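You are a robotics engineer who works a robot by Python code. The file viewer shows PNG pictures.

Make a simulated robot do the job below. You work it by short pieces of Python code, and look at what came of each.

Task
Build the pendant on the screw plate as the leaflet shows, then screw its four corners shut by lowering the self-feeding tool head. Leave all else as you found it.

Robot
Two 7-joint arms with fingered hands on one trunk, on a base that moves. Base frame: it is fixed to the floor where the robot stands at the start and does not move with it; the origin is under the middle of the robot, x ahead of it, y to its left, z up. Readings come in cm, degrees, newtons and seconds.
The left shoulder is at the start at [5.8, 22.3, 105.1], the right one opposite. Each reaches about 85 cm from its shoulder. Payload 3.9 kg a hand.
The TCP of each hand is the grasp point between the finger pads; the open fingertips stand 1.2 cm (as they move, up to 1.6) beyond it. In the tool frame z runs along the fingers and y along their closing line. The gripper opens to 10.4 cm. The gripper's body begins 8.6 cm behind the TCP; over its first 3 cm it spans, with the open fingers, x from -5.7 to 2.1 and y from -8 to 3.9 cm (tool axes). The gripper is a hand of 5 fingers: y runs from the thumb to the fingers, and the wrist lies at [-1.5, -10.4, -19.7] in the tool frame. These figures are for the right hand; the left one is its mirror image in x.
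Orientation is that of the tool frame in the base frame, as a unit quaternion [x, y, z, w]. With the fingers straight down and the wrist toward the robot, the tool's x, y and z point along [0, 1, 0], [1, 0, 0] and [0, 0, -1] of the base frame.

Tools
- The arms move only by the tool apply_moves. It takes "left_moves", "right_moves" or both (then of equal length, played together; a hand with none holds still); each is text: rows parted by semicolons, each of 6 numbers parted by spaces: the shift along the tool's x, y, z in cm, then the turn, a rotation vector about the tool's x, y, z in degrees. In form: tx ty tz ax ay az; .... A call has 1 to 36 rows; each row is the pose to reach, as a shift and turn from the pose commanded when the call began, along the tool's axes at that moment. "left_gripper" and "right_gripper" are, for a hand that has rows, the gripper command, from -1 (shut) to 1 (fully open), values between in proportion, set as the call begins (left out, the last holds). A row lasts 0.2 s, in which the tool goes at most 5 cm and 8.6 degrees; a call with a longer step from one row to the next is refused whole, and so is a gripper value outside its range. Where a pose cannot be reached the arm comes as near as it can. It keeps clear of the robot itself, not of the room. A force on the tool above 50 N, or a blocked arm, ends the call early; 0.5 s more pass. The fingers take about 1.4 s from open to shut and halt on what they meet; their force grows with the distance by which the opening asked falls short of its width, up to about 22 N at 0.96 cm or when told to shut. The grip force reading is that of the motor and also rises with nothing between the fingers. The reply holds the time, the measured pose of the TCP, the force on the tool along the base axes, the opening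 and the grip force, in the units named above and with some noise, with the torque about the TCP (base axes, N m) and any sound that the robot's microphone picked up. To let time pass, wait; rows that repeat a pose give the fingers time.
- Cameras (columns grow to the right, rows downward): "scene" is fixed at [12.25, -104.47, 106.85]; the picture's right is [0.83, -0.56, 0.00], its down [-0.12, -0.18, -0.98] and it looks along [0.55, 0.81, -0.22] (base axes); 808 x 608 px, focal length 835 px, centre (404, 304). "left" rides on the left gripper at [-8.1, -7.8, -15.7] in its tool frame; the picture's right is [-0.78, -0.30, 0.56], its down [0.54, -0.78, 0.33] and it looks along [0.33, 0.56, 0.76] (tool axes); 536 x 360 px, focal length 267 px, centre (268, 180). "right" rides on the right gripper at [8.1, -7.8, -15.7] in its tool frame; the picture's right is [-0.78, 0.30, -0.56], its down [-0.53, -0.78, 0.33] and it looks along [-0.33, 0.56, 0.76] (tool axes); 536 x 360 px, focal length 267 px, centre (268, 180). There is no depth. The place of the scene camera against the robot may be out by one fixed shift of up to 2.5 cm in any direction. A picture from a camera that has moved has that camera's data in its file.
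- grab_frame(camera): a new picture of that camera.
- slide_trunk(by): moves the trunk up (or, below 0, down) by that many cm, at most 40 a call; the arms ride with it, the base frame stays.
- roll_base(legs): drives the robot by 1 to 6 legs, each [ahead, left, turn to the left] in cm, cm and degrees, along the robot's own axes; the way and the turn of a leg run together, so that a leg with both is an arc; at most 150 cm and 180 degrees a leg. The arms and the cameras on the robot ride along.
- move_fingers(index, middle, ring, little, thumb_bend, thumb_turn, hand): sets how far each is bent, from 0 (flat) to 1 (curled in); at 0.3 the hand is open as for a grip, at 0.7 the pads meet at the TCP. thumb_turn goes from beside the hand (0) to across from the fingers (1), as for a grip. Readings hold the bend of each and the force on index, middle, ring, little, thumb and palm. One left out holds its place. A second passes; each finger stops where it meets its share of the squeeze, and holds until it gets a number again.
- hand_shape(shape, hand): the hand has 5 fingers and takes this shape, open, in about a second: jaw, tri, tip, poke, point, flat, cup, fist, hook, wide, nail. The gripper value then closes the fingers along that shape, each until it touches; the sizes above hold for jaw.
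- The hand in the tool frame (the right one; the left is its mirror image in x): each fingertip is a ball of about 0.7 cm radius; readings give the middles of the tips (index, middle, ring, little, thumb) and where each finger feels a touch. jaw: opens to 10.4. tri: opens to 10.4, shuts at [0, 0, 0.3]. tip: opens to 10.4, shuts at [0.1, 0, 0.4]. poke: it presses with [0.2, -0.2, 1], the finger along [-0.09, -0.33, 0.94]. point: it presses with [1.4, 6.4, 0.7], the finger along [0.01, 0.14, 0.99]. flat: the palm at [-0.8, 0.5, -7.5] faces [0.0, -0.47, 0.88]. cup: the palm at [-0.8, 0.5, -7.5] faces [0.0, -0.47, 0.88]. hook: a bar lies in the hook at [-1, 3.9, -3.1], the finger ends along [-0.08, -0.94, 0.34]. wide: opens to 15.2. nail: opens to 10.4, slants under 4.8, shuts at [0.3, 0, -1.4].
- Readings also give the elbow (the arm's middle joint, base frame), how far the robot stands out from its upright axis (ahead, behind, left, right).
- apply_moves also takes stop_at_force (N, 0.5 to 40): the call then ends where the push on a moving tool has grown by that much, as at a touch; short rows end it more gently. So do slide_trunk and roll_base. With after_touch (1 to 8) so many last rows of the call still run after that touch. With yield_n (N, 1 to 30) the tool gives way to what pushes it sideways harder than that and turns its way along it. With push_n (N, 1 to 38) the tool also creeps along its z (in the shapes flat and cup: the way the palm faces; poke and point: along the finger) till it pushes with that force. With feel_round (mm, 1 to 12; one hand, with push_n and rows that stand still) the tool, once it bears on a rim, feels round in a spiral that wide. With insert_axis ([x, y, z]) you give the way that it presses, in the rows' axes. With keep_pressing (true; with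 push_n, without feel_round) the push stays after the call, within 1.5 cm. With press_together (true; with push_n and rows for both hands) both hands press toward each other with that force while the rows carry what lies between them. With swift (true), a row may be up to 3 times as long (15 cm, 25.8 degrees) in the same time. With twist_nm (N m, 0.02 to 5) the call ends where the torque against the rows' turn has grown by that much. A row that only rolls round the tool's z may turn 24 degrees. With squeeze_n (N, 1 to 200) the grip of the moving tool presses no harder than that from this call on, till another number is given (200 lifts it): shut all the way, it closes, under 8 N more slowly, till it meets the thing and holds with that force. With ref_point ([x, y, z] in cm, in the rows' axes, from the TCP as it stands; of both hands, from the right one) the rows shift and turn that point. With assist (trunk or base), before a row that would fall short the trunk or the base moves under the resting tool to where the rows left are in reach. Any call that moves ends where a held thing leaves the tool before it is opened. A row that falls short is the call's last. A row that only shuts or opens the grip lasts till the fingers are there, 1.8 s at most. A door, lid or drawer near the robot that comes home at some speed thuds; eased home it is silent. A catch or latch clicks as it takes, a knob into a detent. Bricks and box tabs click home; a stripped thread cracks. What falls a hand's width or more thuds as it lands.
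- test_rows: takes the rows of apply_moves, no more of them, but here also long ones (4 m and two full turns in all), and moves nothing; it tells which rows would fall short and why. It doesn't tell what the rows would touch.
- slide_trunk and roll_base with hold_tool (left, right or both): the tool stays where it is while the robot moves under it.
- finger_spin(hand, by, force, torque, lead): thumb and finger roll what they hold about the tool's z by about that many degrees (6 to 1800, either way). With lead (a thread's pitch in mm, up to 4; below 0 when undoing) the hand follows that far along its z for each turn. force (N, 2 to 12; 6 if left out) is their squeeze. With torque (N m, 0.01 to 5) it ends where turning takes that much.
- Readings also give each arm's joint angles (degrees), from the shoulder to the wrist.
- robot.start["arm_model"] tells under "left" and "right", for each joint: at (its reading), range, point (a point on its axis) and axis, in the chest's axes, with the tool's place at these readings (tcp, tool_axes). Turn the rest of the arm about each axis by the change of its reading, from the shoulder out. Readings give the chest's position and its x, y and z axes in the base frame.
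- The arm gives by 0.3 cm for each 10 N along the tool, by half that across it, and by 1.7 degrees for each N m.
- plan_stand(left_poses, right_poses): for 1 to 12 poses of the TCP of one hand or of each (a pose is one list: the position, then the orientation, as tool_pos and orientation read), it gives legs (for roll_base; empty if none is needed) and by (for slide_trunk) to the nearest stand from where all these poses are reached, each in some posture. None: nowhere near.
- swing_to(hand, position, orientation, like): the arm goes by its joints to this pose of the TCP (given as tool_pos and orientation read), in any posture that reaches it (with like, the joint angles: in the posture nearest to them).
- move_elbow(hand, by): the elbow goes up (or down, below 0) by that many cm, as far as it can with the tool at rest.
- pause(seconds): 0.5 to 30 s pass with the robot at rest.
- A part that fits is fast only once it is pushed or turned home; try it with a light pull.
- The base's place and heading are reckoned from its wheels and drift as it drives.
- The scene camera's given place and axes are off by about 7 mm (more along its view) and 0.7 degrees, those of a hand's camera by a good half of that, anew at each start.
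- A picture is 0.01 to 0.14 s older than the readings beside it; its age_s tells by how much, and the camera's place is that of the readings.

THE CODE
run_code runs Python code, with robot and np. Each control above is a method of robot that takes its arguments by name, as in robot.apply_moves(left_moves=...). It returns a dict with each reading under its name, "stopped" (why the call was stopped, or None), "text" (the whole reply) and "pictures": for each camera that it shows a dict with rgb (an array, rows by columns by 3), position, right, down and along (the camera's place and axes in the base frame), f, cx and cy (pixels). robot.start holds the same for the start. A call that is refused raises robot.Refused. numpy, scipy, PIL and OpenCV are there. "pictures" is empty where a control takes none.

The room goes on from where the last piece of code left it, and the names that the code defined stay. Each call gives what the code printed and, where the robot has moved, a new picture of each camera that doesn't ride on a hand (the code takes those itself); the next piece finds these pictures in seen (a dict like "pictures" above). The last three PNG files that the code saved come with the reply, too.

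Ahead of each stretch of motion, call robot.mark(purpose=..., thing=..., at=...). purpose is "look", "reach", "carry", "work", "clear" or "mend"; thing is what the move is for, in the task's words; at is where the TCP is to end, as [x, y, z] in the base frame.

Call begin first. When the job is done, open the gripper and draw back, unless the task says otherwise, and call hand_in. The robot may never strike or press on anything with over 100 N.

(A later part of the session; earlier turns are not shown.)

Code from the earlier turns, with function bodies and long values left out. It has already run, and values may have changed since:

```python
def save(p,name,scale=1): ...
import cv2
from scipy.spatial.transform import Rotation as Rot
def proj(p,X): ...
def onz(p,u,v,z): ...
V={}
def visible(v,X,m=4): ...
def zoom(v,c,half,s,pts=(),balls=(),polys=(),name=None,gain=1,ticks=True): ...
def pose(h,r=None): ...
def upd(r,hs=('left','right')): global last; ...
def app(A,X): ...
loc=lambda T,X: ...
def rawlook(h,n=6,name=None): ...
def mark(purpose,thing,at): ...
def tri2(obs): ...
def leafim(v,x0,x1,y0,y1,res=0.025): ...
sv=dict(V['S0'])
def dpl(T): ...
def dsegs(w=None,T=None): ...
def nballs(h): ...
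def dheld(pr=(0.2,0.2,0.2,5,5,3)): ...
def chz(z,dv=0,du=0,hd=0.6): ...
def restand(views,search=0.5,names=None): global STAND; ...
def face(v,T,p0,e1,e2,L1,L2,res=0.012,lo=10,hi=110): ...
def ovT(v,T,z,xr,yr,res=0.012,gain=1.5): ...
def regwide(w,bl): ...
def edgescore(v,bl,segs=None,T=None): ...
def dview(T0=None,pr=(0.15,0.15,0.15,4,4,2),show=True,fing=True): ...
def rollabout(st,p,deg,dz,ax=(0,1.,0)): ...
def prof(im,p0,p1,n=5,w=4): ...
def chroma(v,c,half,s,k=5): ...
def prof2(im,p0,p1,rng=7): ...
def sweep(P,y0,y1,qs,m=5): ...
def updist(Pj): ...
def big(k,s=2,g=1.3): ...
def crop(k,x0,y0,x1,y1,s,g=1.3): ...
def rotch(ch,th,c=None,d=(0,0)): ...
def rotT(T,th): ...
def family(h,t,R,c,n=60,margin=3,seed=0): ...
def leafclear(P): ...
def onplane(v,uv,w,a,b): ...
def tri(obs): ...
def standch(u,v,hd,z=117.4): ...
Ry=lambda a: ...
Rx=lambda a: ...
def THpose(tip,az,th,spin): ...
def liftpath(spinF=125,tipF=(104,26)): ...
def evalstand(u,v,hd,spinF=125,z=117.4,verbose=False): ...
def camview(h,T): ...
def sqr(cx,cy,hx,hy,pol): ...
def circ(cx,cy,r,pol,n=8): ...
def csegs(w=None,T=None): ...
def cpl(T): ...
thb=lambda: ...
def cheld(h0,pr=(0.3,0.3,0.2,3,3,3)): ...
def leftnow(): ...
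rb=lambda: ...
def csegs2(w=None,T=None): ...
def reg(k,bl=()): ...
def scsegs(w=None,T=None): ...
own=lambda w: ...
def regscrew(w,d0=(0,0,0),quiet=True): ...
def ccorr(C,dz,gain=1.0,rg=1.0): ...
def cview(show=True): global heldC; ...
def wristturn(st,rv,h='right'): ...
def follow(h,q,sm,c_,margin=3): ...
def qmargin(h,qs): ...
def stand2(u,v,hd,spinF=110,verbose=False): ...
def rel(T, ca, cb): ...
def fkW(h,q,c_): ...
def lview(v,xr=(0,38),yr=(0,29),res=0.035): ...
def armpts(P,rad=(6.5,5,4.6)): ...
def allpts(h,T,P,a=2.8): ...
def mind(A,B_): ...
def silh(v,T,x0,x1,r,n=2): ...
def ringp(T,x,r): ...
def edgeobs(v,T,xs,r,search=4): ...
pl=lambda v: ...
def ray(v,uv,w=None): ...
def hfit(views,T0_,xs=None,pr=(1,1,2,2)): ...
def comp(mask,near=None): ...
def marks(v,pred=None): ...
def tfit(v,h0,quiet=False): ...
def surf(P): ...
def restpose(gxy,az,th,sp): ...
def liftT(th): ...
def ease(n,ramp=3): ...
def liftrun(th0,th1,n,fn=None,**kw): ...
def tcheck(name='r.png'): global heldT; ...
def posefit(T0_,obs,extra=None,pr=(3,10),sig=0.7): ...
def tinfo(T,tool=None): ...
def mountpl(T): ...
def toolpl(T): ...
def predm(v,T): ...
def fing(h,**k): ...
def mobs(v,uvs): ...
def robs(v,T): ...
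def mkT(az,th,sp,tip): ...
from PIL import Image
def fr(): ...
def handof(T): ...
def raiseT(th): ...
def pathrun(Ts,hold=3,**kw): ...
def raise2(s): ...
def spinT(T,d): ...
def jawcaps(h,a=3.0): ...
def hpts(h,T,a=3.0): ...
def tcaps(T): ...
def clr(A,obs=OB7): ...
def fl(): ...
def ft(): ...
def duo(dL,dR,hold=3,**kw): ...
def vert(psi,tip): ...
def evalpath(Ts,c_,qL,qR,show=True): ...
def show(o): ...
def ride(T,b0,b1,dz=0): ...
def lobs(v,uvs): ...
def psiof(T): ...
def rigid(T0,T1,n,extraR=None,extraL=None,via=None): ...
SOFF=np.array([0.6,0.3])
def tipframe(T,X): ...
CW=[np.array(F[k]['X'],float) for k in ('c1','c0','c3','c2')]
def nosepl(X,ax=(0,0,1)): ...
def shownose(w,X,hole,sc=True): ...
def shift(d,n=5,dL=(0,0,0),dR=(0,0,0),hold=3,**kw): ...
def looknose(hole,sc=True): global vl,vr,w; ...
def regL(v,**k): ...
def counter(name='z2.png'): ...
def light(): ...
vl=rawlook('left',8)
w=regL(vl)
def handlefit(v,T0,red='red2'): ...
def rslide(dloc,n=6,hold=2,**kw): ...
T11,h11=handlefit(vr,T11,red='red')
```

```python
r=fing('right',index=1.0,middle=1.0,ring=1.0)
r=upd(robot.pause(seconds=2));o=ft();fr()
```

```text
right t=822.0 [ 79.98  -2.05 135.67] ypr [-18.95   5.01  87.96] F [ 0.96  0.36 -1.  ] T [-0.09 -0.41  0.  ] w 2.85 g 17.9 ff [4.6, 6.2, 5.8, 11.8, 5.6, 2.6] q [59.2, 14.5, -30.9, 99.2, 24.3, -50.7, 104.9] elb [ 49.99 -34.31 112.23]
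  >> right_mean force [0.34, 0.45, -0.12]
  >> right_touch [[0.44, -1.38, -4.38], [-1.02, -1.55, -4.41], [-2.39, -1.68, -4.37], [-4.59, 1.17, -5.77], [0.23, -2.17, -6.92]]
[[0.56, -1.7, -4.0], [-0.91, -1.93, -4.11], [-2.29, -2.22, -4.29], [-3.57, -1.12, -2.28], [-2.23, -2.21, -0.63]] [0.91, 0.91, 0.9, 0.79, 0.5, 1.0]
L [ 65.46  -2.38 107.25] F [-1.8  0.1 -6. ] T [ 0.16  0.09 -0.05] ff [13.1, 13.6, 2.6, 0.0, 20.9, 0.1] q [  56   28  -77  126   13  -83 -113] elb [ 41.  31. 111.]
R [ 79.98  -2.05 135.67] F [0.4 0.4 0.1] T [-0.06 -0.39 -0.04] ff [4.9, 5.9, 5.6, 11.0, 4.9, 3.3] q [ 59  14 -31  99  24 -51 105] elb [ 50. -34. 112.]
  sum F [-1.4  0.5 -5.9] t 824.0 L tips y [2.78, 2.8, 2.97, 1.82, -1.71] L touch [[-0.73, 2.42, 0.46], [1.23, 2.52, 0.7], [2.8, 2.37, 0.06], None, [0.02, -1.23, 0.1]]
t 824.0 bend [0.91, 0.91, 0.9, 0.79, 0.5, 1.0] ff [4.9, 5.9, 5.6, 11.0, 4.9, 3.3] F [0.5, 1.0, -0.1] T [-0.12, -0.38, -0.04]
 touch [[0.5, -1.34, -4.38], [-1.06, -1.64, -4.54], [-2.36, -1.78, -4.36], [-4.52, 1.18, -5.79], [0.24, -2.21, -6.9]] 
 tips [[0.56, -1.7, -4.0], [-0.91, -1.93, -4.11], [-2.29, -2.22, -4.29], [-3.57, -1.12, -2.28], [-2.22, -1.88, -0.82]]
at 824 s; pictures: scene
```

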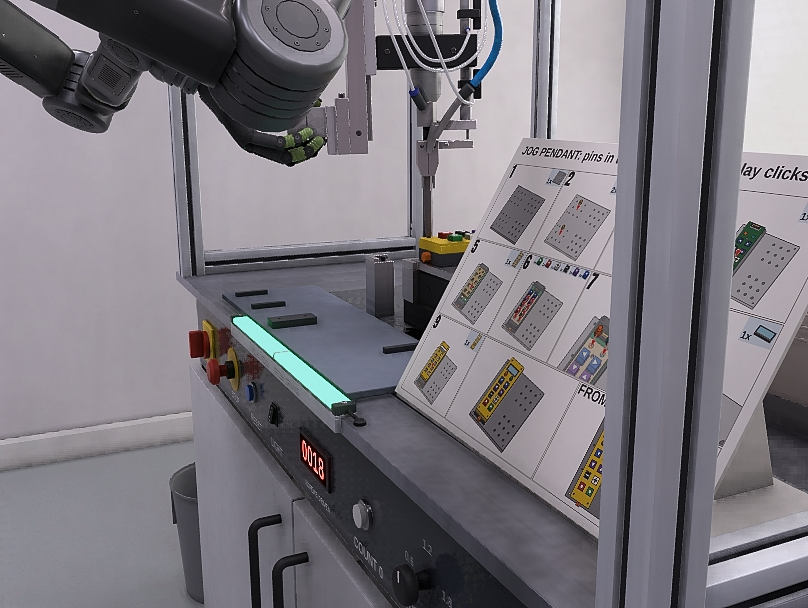

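```python
r=upd(robot.pause(seconds=4));o=ft();fr();print(light())
vr=rawlook('right',6,'r.png');T11,h11=handlefit(vr,T11,red='red')
```

```text
L [ 65.47  -2.38 107.25] F [-1.6 -0.4 -5.8] T [ 0.12  0.05 -0.08] ff [13.0, 13.4, 2.6, 0.1, 20.8, 0.0] q [  56   28  -77  126   13  -83 -113] elb [ 41.  31. 111.]
R [ 79.99  -2.05 135.67] F [0.3 0.4 0. ] T [-0.06 -0.38 -0.06] ff [4.9, 5.9, 5.7, 11.1, 5.0, 3.3] q [ 59  14 -31  99  24 -51 105] elb [ 50. -34. 112.]
  sum F [-1.2  0.  -5.8] t 828.0 L tips y [2.78, 2.8, 2.97, 1.82, -1.71] L touch [[-0.71, 2.32, 0.45], [1.23, 2.53, 0.7], [2.81, 2.34, 0.15], None, [-0.06, -1.18, 0.16]]
t 828.0 bend [0.91, 0.91, 0.9, 0.79, 0.5, 1.0] ff [4.9, 5.9, 5.7, 11.1, 5.0, 3.3] F [0.6, 0.3, -0.8] T [-0.12, -0.37, -0.06]
 touch [[0.5, -1.45, -4.38], [-0.92, -1.58, -4.44], [-2.41, -1.71, -4.37], [-4.59, 1.19, -5.75], [0.22, -2.22, -6.94]] 
 tips [[0.56, -1.7, -4.0], [-0.91, -1.93, -4.11], [-2.29, -2.22, -4.29], [-3.57, -1.12, -2.28], [-2.22, -1.88, -0.82]]
[162. 240. 231.]
res [ 14.9  11.7  -5.  -10.  -10.   -0.2  -2.2  -6.4  -1.4]
az,th,spin [-108.4   87.6    1.9] tip [77.66 -9.37 89.87] corner z [105.05 105.21] [ 62.08  -0.97 105.05] grip x -45.91 axis in tool [ 0.02 -0.02 -5.76] rot [ 1.  -0.5 -4.7]
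knob [ 6.05  0.5  -8.44] axis dir in hand [-1.   -0.09 -0.01] axis W [-0.01 -0.04 -1.  ]
at 828 s; pictures: scene, r.png
```

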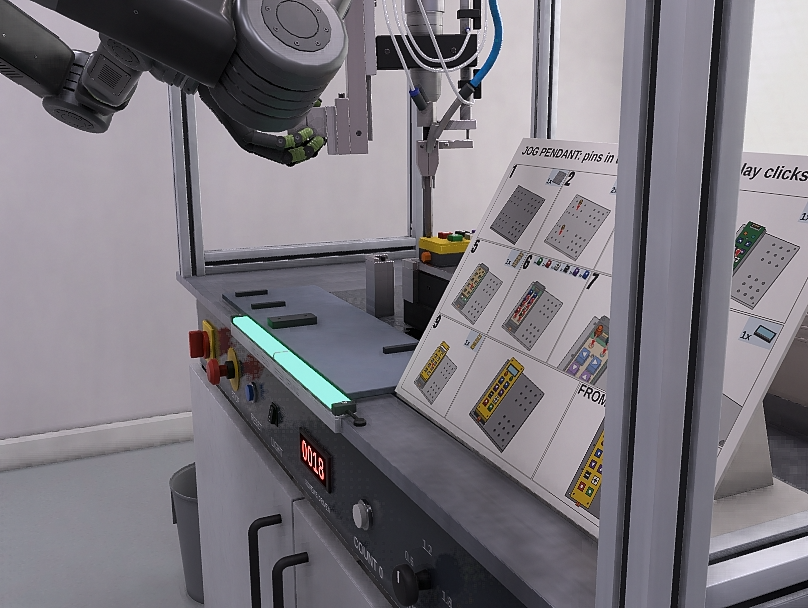

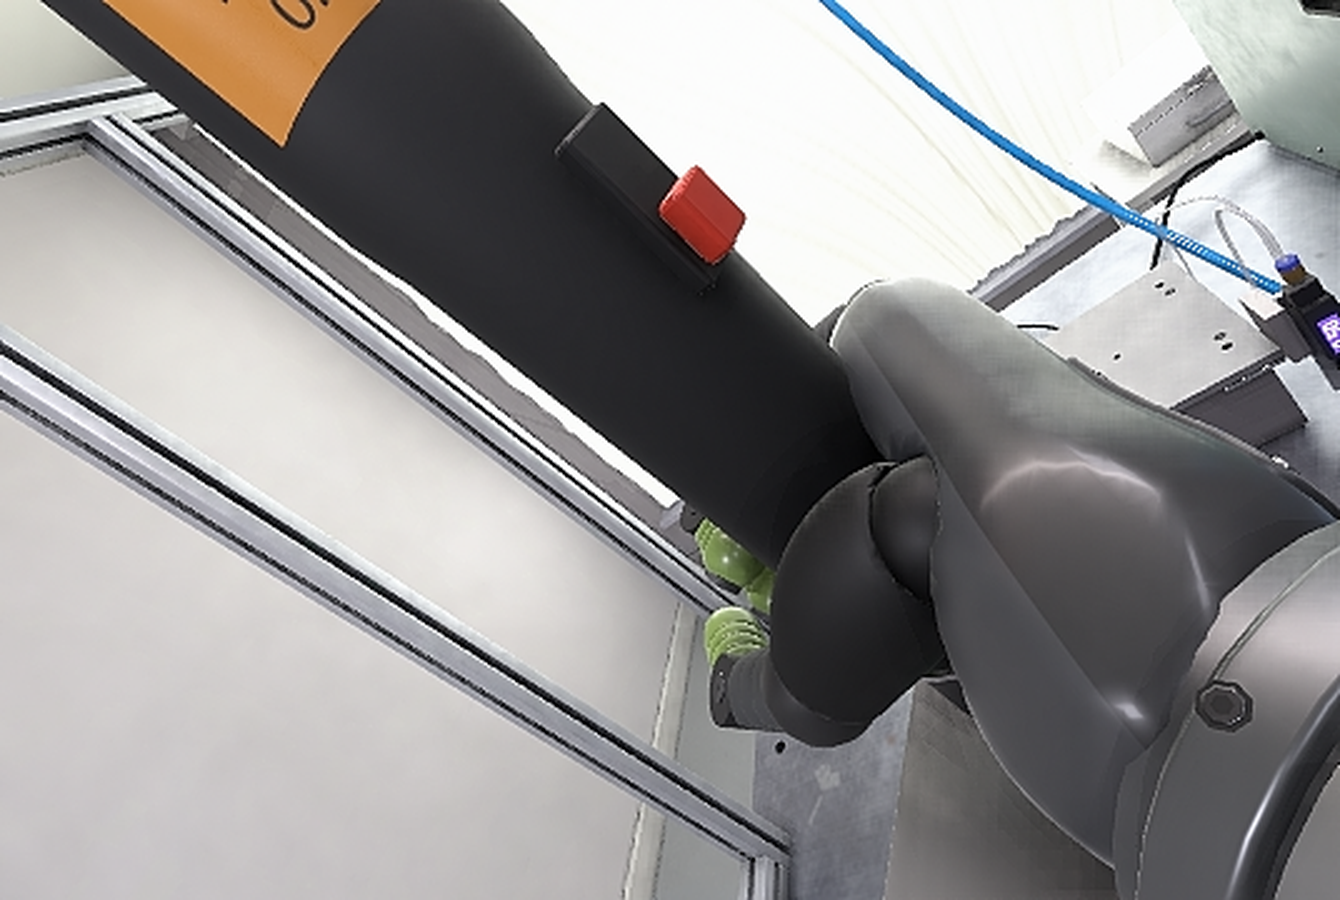

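```python
def lift2(dL,dR,rvR=(0,0,0),n=8,hold=4,**kw):
    a0,b0=pose('left'),pose('right');g=app(b0,[-2,-0.2,-5.7]);A_=[];B_=[]
    for s in ease(n):
        Q=Rot.from_rotvec(np.array(rvR,float)*s,degrees=True).as_matrix()
        A_.append((a0[0]+np.array(dL)*s,a0[1]));B_.append((g+Q@(b0[0]-g)+np.array(dR)*s,Q@b0[1]))
    return duo(A_,B_,hold=hold,**kw)
mark('work','corner screws',pose('right')[0]+[0,0,2.3])
m0=marks(vr,None)
r=lift2([0.15,-0.05,2.6],[0.1,0,2.3],rvR=(0.45,1.4,0),n=10);o=ft();print(light())
X3=looknose(CW[0]);vr=rawlook('right',4);print(m0,marks(vr,None))
```

```text
L [ 65.39  -2.32 109.25] F [ -6.2   2.5 -20.2] T [ 0.28  0.3  -0.09] ff [17.8, 20.9, 2.9, 0.1, 14.5, 0.0] q [  59   28  -75  128   17  -86 -114] elb [ 42.  31. 112.]
R [ 80.47  -2.28 137.26] F [  6.2  -1.9 -14.9] T [ 0.68 -0.85  0.41] ff [4.8, 4.1, 4.2, 14.3, 5.4, 4.8] q [ 62  14 -31  98  26 -52 106] elb [ 51. -34. 113.]
  sum F [ -0.    0.5 -35.1] t 830.9 L tips y [3.0, 2.97, 3.15, 1.82, -1.53] L touch [[-0.69, 2.64, 0.51], [1.33, 2.66, 0.8], [2.72, 2.61, 0.02], None, [0.04, -1.03, 0.11]]
[186. 112. 249.]
pre (4, (0.3, 0)) reg [-0.16 -0.1   0.05  0.   -0.11 -0.02] [('pa', 0.1), ('pe', 0.1), ('pf', 0.2), ('pc', 0.1), ('w2', 0.3), ('c2', 0.2), ('c3', 0.1)]
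pred tip - hole [-0.08  0.17  0.11] px [280.  151.1] hole px [279.5 151.5]
{'red': array([281.72,  86.57]), 'blue': array([394.05,  49.59]), 'lf': array([113.,  57.]), 'lr': array([42.5,  1. ])} {'red': array([283.2 ,  88.61]), 'blue': array([308.73,  18.79]), 'lf': array([115.5 ,  61.17]), 'lr': array([37.5,  1.5])}
at 831 s; pictures: scene, z.png
```

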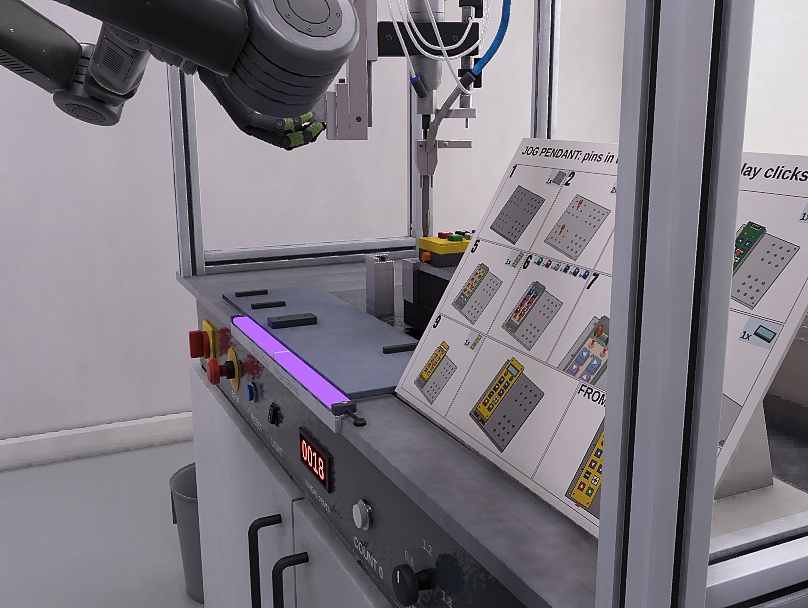

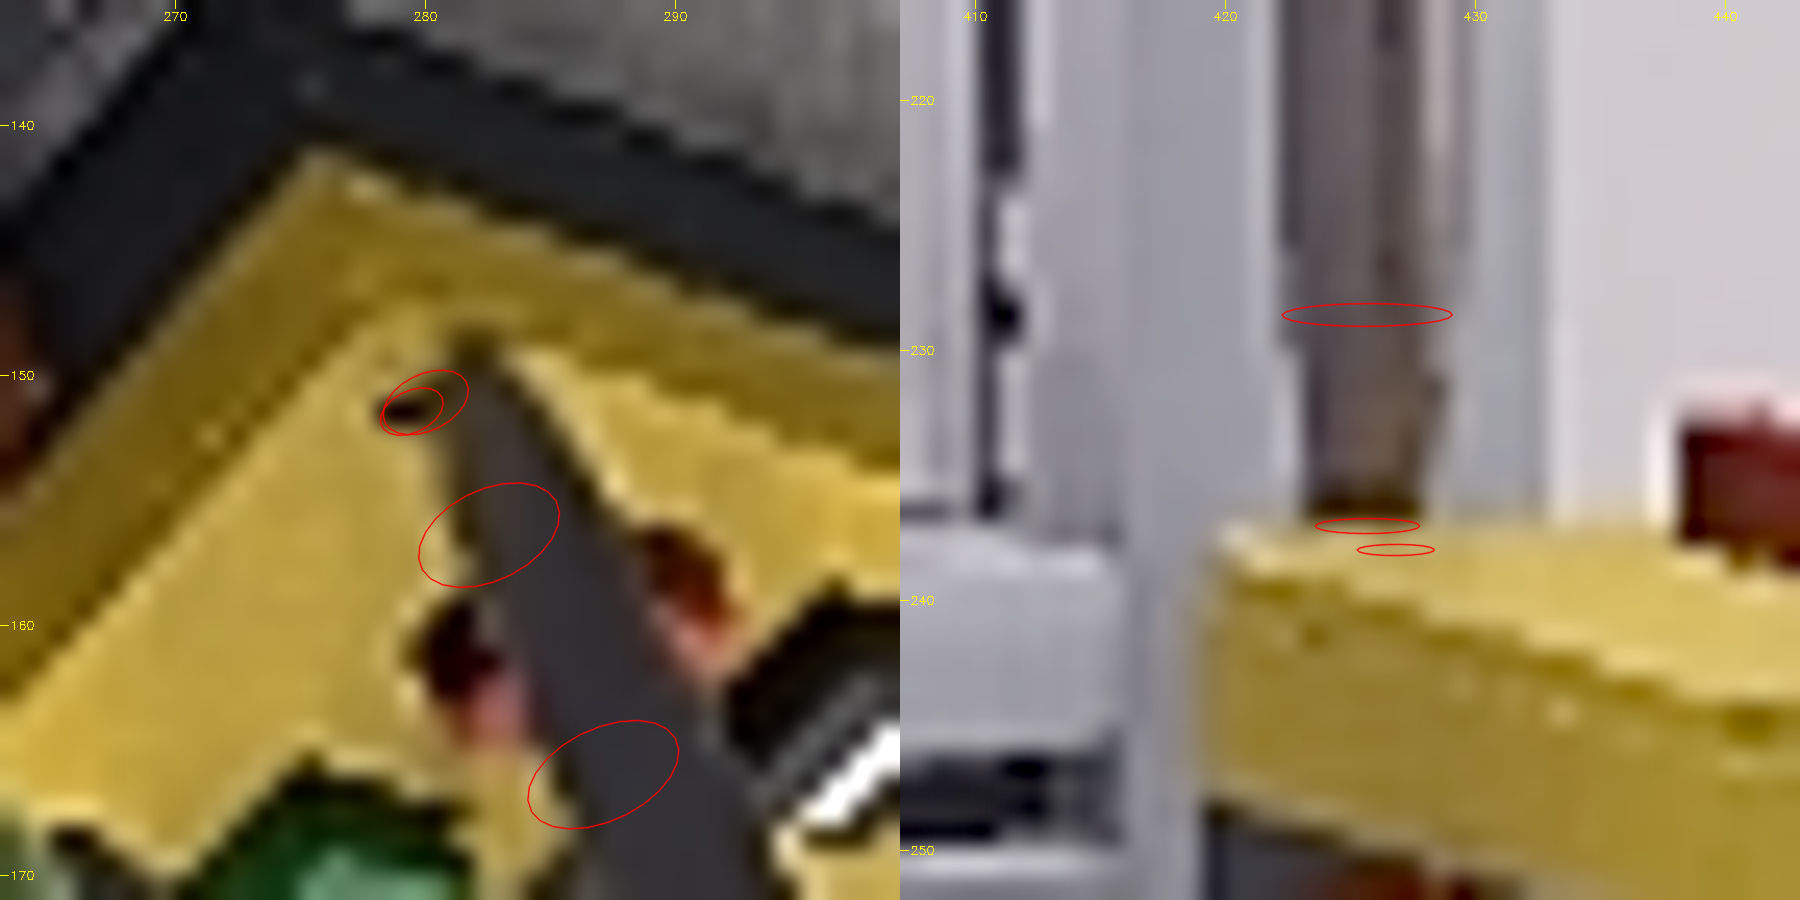

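```python
X4,e=tri([(w,np.array([282.0,149.8])),(sv,np.array([425.6,236.7])-SOFF)]);print(X4-CW[0],e)
tipL=loc(w['tool'],X4)
d=CW[0]+[0,0,0.25]-X4
r=shift(d,4);o=ft()
X4=looknose(CW[0])
```

```text
[0.06 0.49 0.1 ] [ 0.  0. -0.  0.]
L [ 65.34  -2.79 109.34] F [ -6.3   2.3 -21. ] T [ 0.27  0.27 -0.02] ff [17.9, 21.5, 3.0, 0.0, 14.4, 0.1] q [  59   27  -75  128   17  -87 -114] elb [ 42.  30. 112.]
R [ 80.59  -2.64 137.39] F [  6.7  -2.1 -13.7] T [ 0.65 -0.84  0.4 ] ff [4.7, 4.2, 4.2, 14.6, 5.5, 4.8] q [ 62  15 -30  99  27 -52 106] elb [ 51. -34. 114.]
  sum F [  0.3   0.2 -34.7] t 832.4 L tips y [3.0, 2.97, 3.15, 1.82, -1.53] L touch [[-0.7, 2.61, 0.5], [1.33, 2.73, 0.79], [2.85, 2.57, 0.0], None, [-0.02, -1.02, 0.13]]
pre (4, (0.3, 0)) reg [-0.24  0.06  0.1   0.22 -0.04 -0.01] [('pa', 0.0), ('pe', 0.1), ('pf', 0.2), ('pc', 0.1), ('w1', 0.8), ('w2', 0.0), ('c2', 0.1), ('c3', 0.1)]
pred tip - hole [-0.04 -0.01  0.27] px [282.  149.8] hole px [281.6 148.5]
at 832 s; pictures: scene, z.png
```

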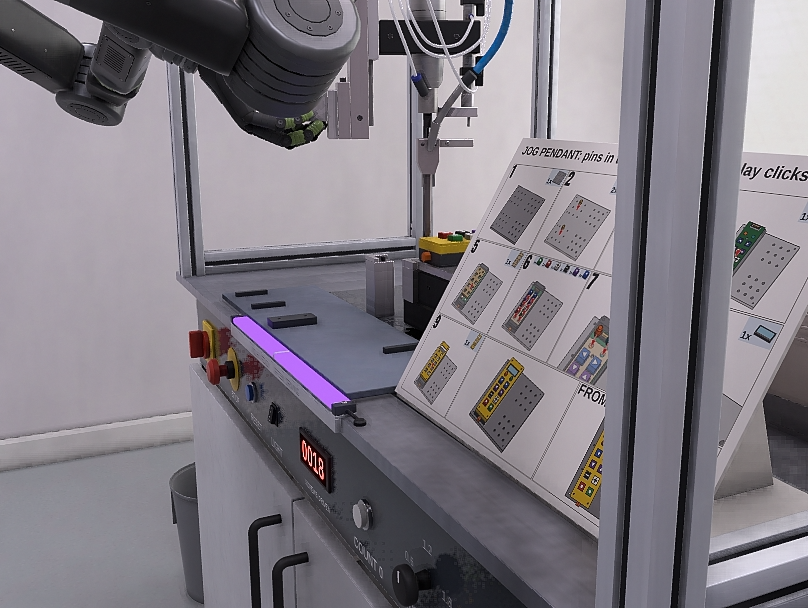

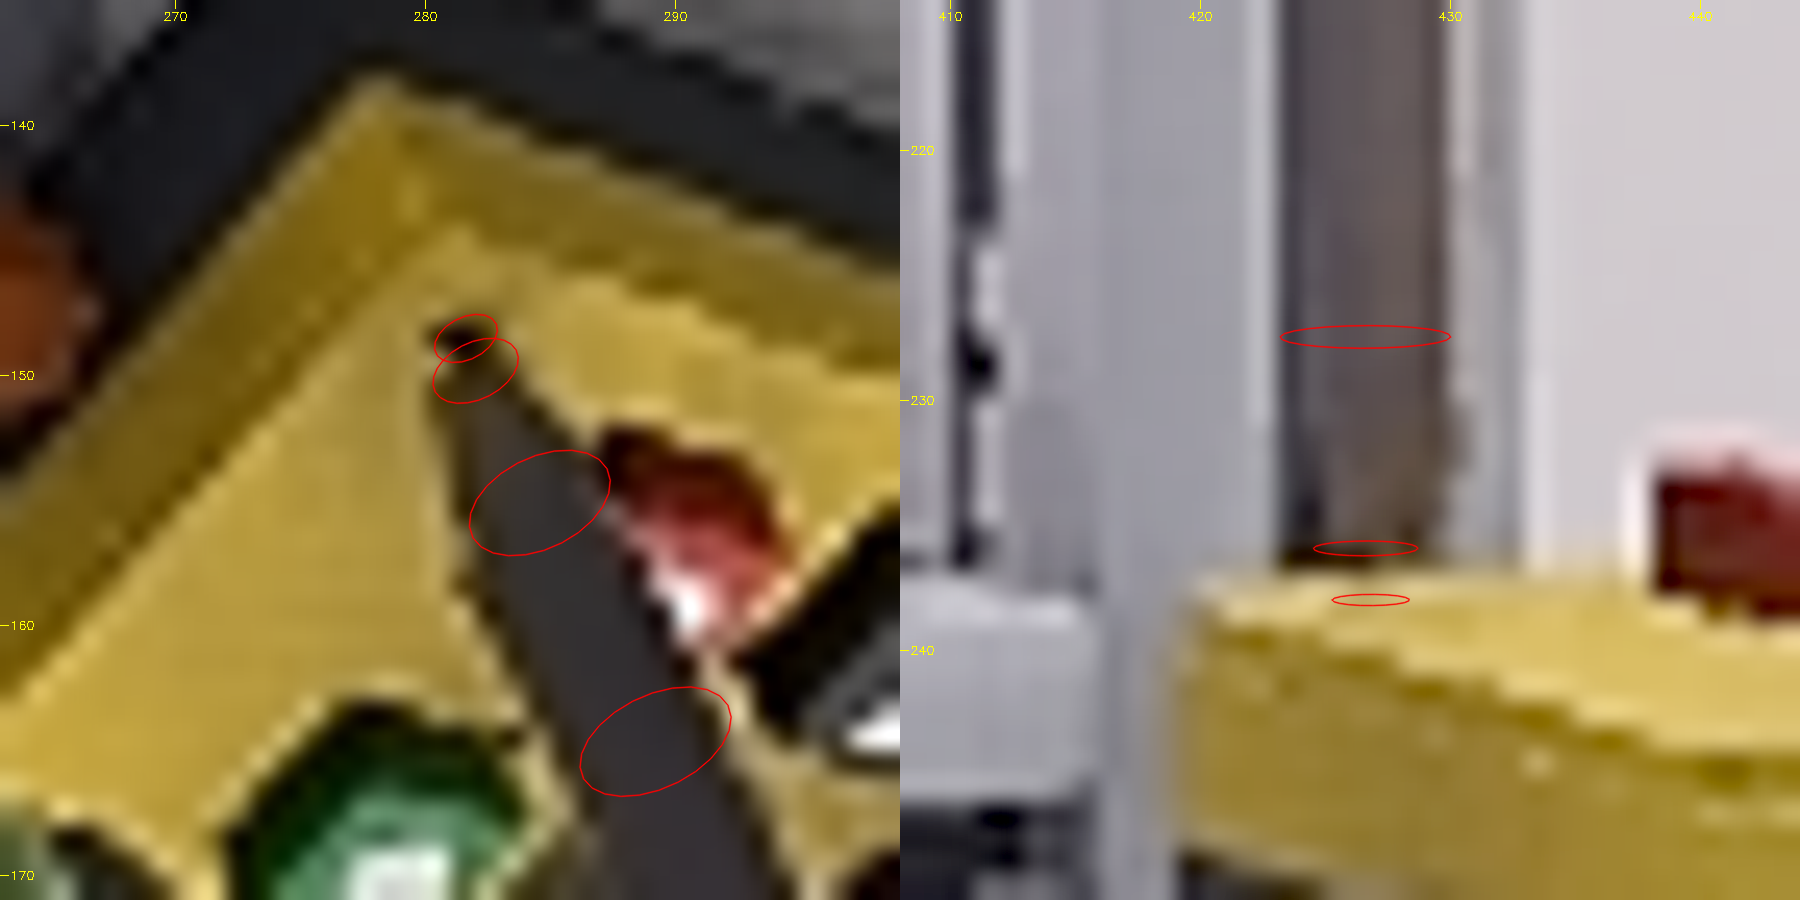

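```python
mark('work','corner screws',pose('right')[0]+[0,0,-2.6])
r=shift([0,0,-2.6],10,hold=10);o=ft();print(light())
X3=looknose(CW[0])
Image.fromarray(np.hstack([crop(sv,400,90,480,180,8),crop(sv,290,410,345,500,8,g=1)])).save('z2.png')
```

```text
L [ 65.21  -2.77 107.37] F [-8.5  2.8 -9.7] T [ 0.19  0.24 -0.06] ff [14.6, 18.0, 1.8, 0.0, 18.4, 0.0] q [  57   28  -77  126   13  -84 -113] elb [ 41.  31. 111.]
R [ 80.22  -2.51 135.75] F [ 4.1 -0.7 -1.7] T [ 0.1  -0.53  0.27] ff [4.5, 4.2, 4.6, 14.3, 6.9, 5.1] q [ 60  15 -30  99  26 -51 106] elb [ 50. -34. 112.]
  sum F [ -4.5   2.1 -11.5] t 836.5 L tips y [2.71, 2.86, 2.98, 1.82, -1.73] L touch [[-0.67, 2.4, 0.46], [1.27, 2.47, 0.88], [2.82, 2.38, -0.01], None, [-0.04, -1.21, 0.09]]
[162. 240. 231.]
pre (4, (0.3, 0)) reg [-0.21  0.17  0.11  0.03 -0.24 -0.15] [('pa', 0.1), ('pe', 0.3), ('pf', 0.2), ('pc', 0.5), ('w1', 0.2), ('w2', 0.2), ('c2', 0.2), ('c3', 0.2)]
pred tip - hole [ 0.12 -0.15 -1.5 ] px [282.  149.8] hole px [285.7 156.3]
at 837 s; pictures: scene, z.png, z2.png
```

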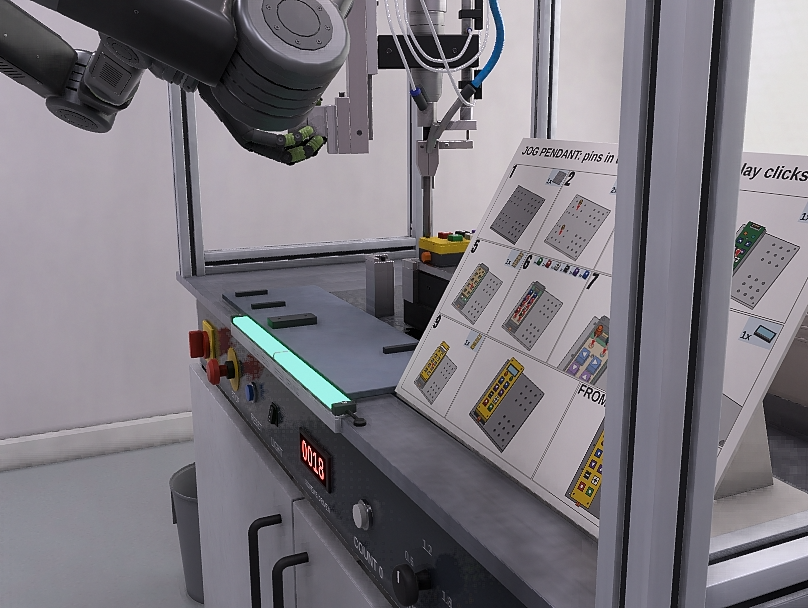

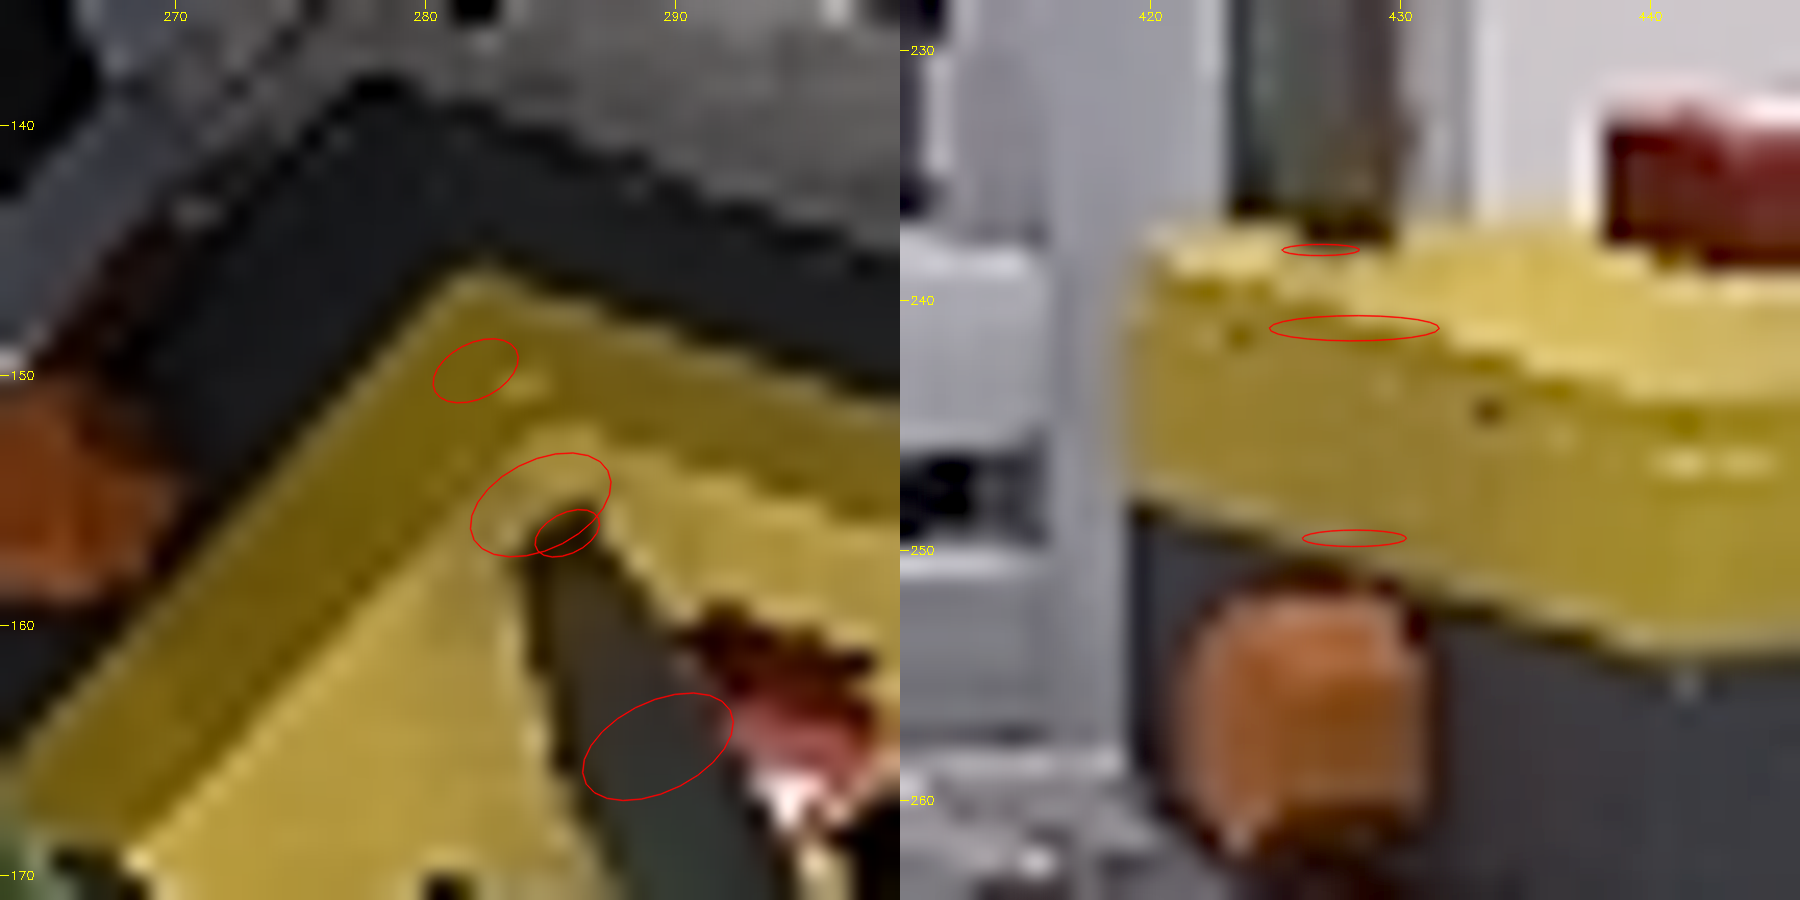

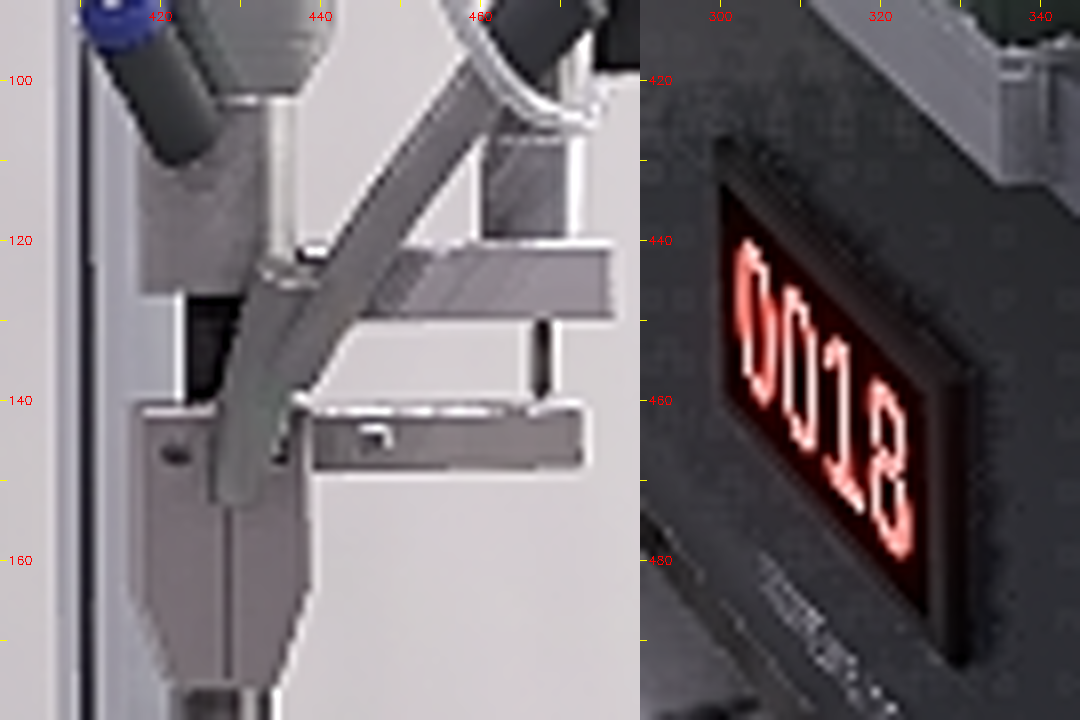

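```python
save(vl,'l.png',3.3)
Image.fromarray(crop(sv,170,290,470,608,5,g=1.5)).save('z2.png')
fr_=[robot.grab_frame(camera='scene')['pictures']['scene']['rgb'] for i in range(6)]
Image.fromarray(np.hstack([cv2.resize(f[95:150,412:445],None,fx=9,fy=9,interpolation=cv2.INTER_CUBIC) for f in fr_])).save('z.png')
```

```text
at 837 s; pictures: l.png, z2.png, z.png
```

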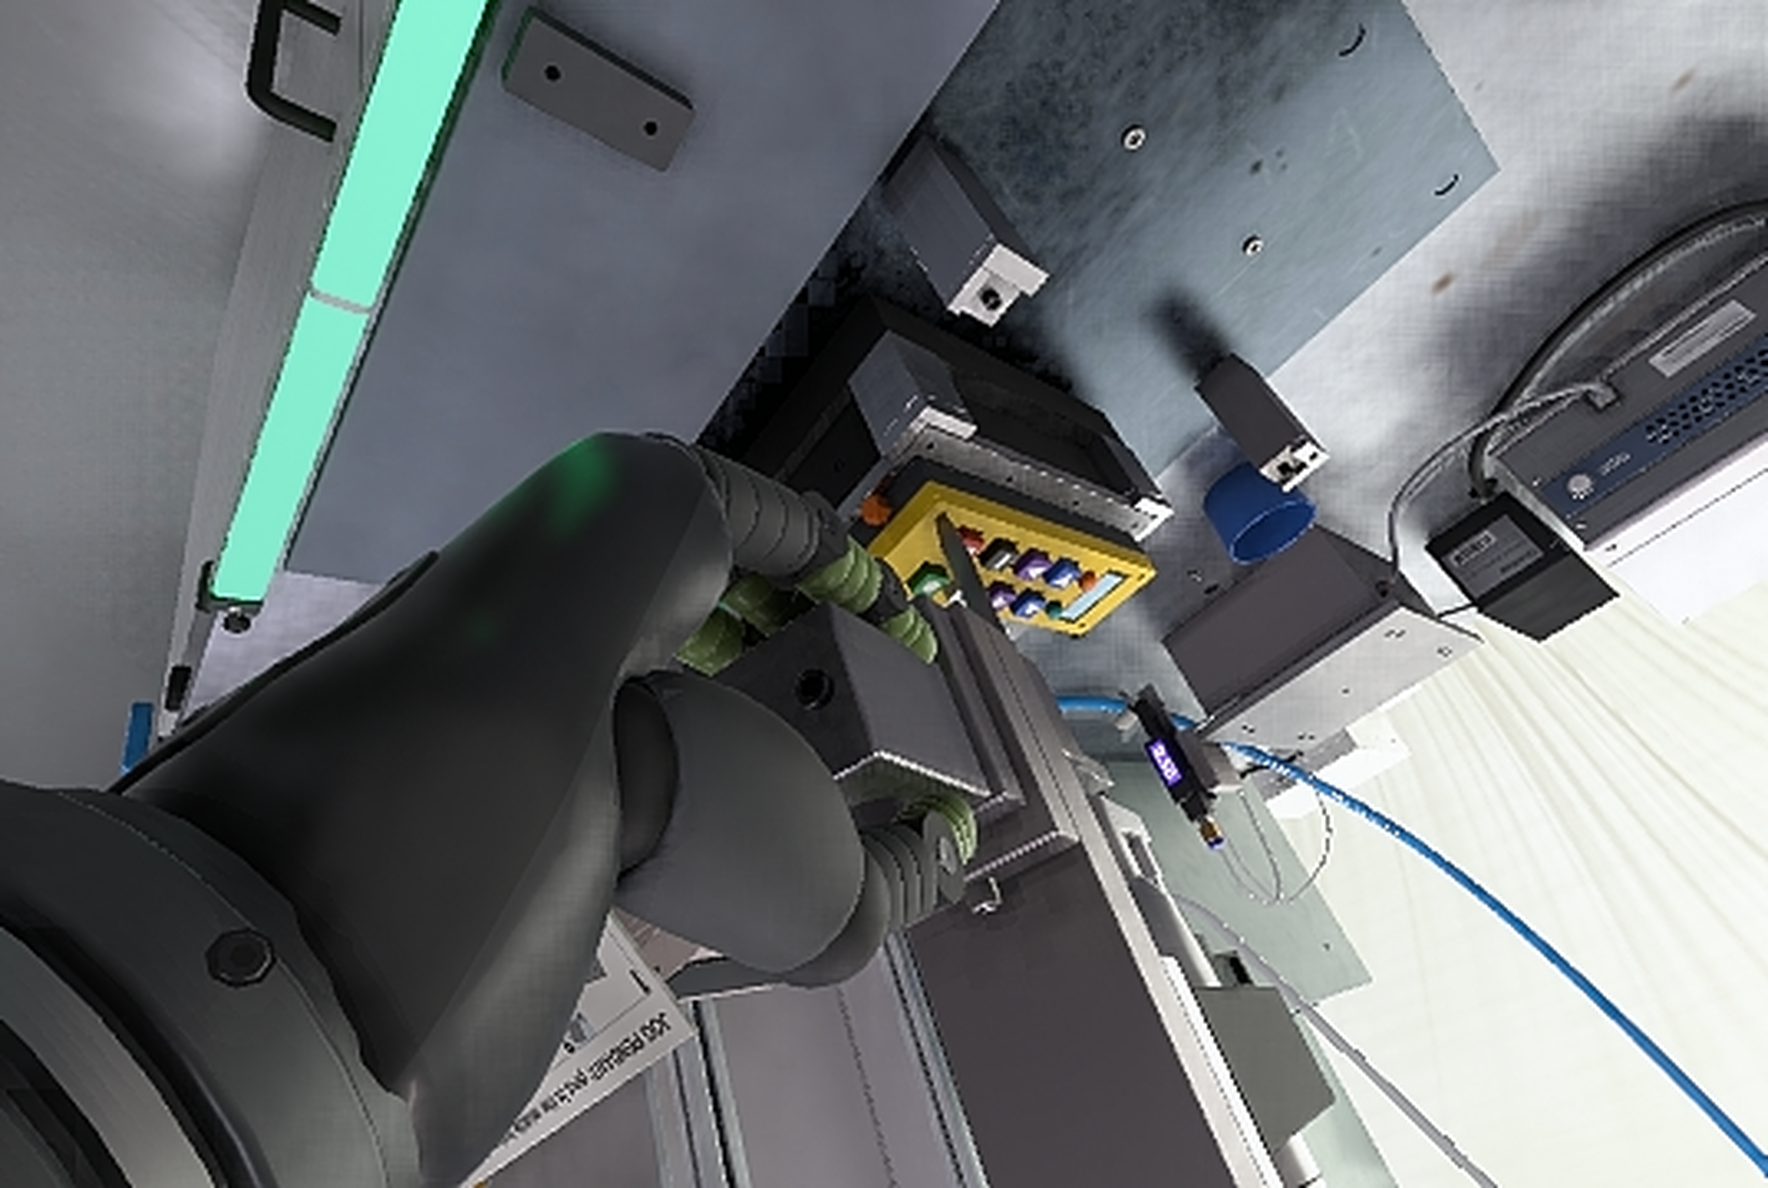

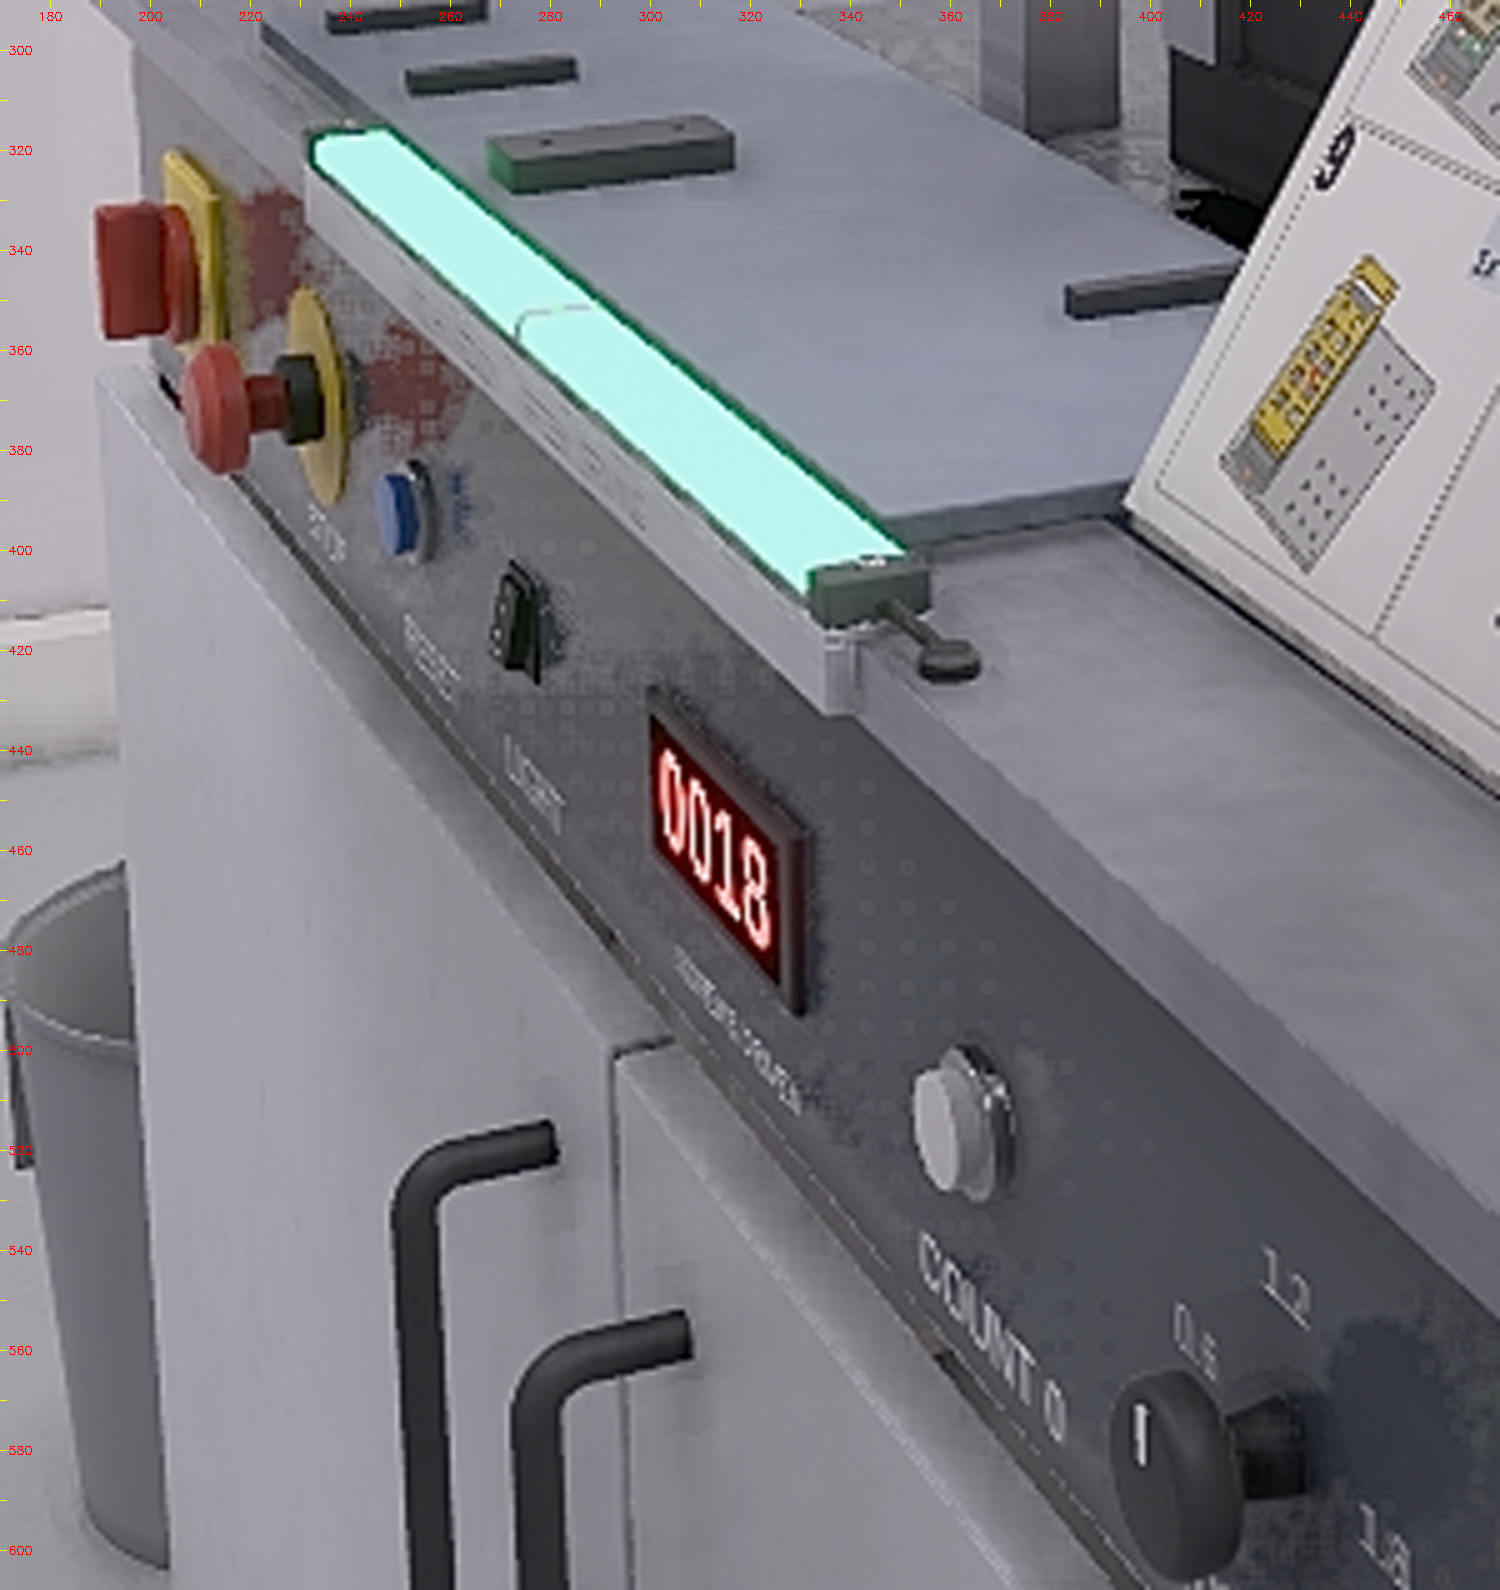

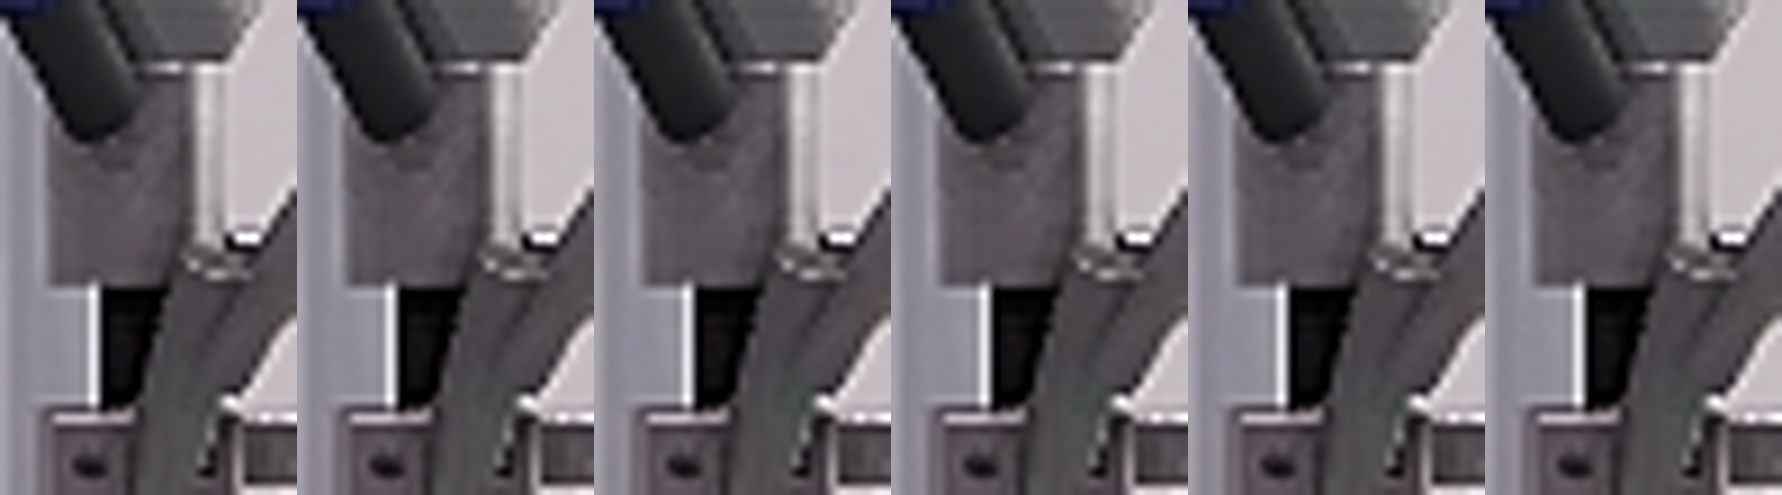

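```python
print(onz(vl,140/3.3,730/3.3,73),onz(vl,180/3.3,685/3.3,73))
def seeing(X,maxd=120):
    out=[]
    for k,v in V.items():
        if v['h']=='scene': continue
        vv=dict(v);vv['nomask']=False
        try:
            if visible(vv,np.array(X,float),10): out.append((round(float(np.linalg.norm(v['position']-X))),k))
        except Exception as e: pass
    return sorted(out)
for X in ([54,-52,73],[135,-35,100],[125,-30,90]): print(X,seeing(np.array(X))[:25])
```

```text
[ 54.92 -58.99  73.  ] [ 56.28 -53.18  73.  ]
[54, -52, 73] [(60, 'R0'), (64, 'R296'), (64, 'R299'), (68, 'R136'), (73, 'R4')]
[135, -35, 100] [(70, 'R175'), (70, 'R176'), (70, 'R177'), (70, 'R178'), (70, 'R179'), (70, 'R345'), (70, 'R347'), (70, 'R349'), (70, 'R351'), (70, 'R353'), (70, 'R355'), (70, 'R357'), (70, 'R359'), (70, 'R361'), (70, 'R363'), (70, 'R365'), (70, 'R367'), (70, 'R369'), (70, 'R371'), (70, 'R373'), (70, 'R375'), (70, 'R377'), (70, 'R379'), (70, 'R383'), (70, 'R386')]
[125, -30, 90] [(61, 'R178'), (61, 'R179'), (62, 'L46'), (62, 'R175'), (62, 'R176'), (62, 'R177'), (68, 'L272'), (68, 'L274'), (68, 'L275'), (68, 'L277'), (68, 'L279'), (68, 'L281'), (68, 'L283'), (68, 'L285'), (68, 'L328'), (68, 'L330'), (68, 'L332'), (68, 'L334'), (68, 'L336'), (68, 'L60'), (68, 'L62'), (70, 'R144'), (70, 'R148'), (70, 'R151'), (70, 'R164')]
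at 837 s; pictures: none, as the robot has not moved
```

```python
ims=[]
for k in ('R0','R296','R136','R4'):
    ims.append(zoom(V[k],proj(V[k],np.array([54,-55,73.])),55,4,gain=1.5))
Image.fromarray(np.hstack(ims)).save('z.png')
ims=[]
for k in ('R175','R345','L46','L272','L60','R3'):
    ims.append(zoom(V[k],proj(V[k],np.array([128,-35,95.])),75,4,gain=1.3))
Image.fromarray(np.vstack([np.hstack(ims[:3]),np.hstack(ims[3:])])).save('z2.png')
```

```text
at 837 s; pictures: z.png, z2.png
```

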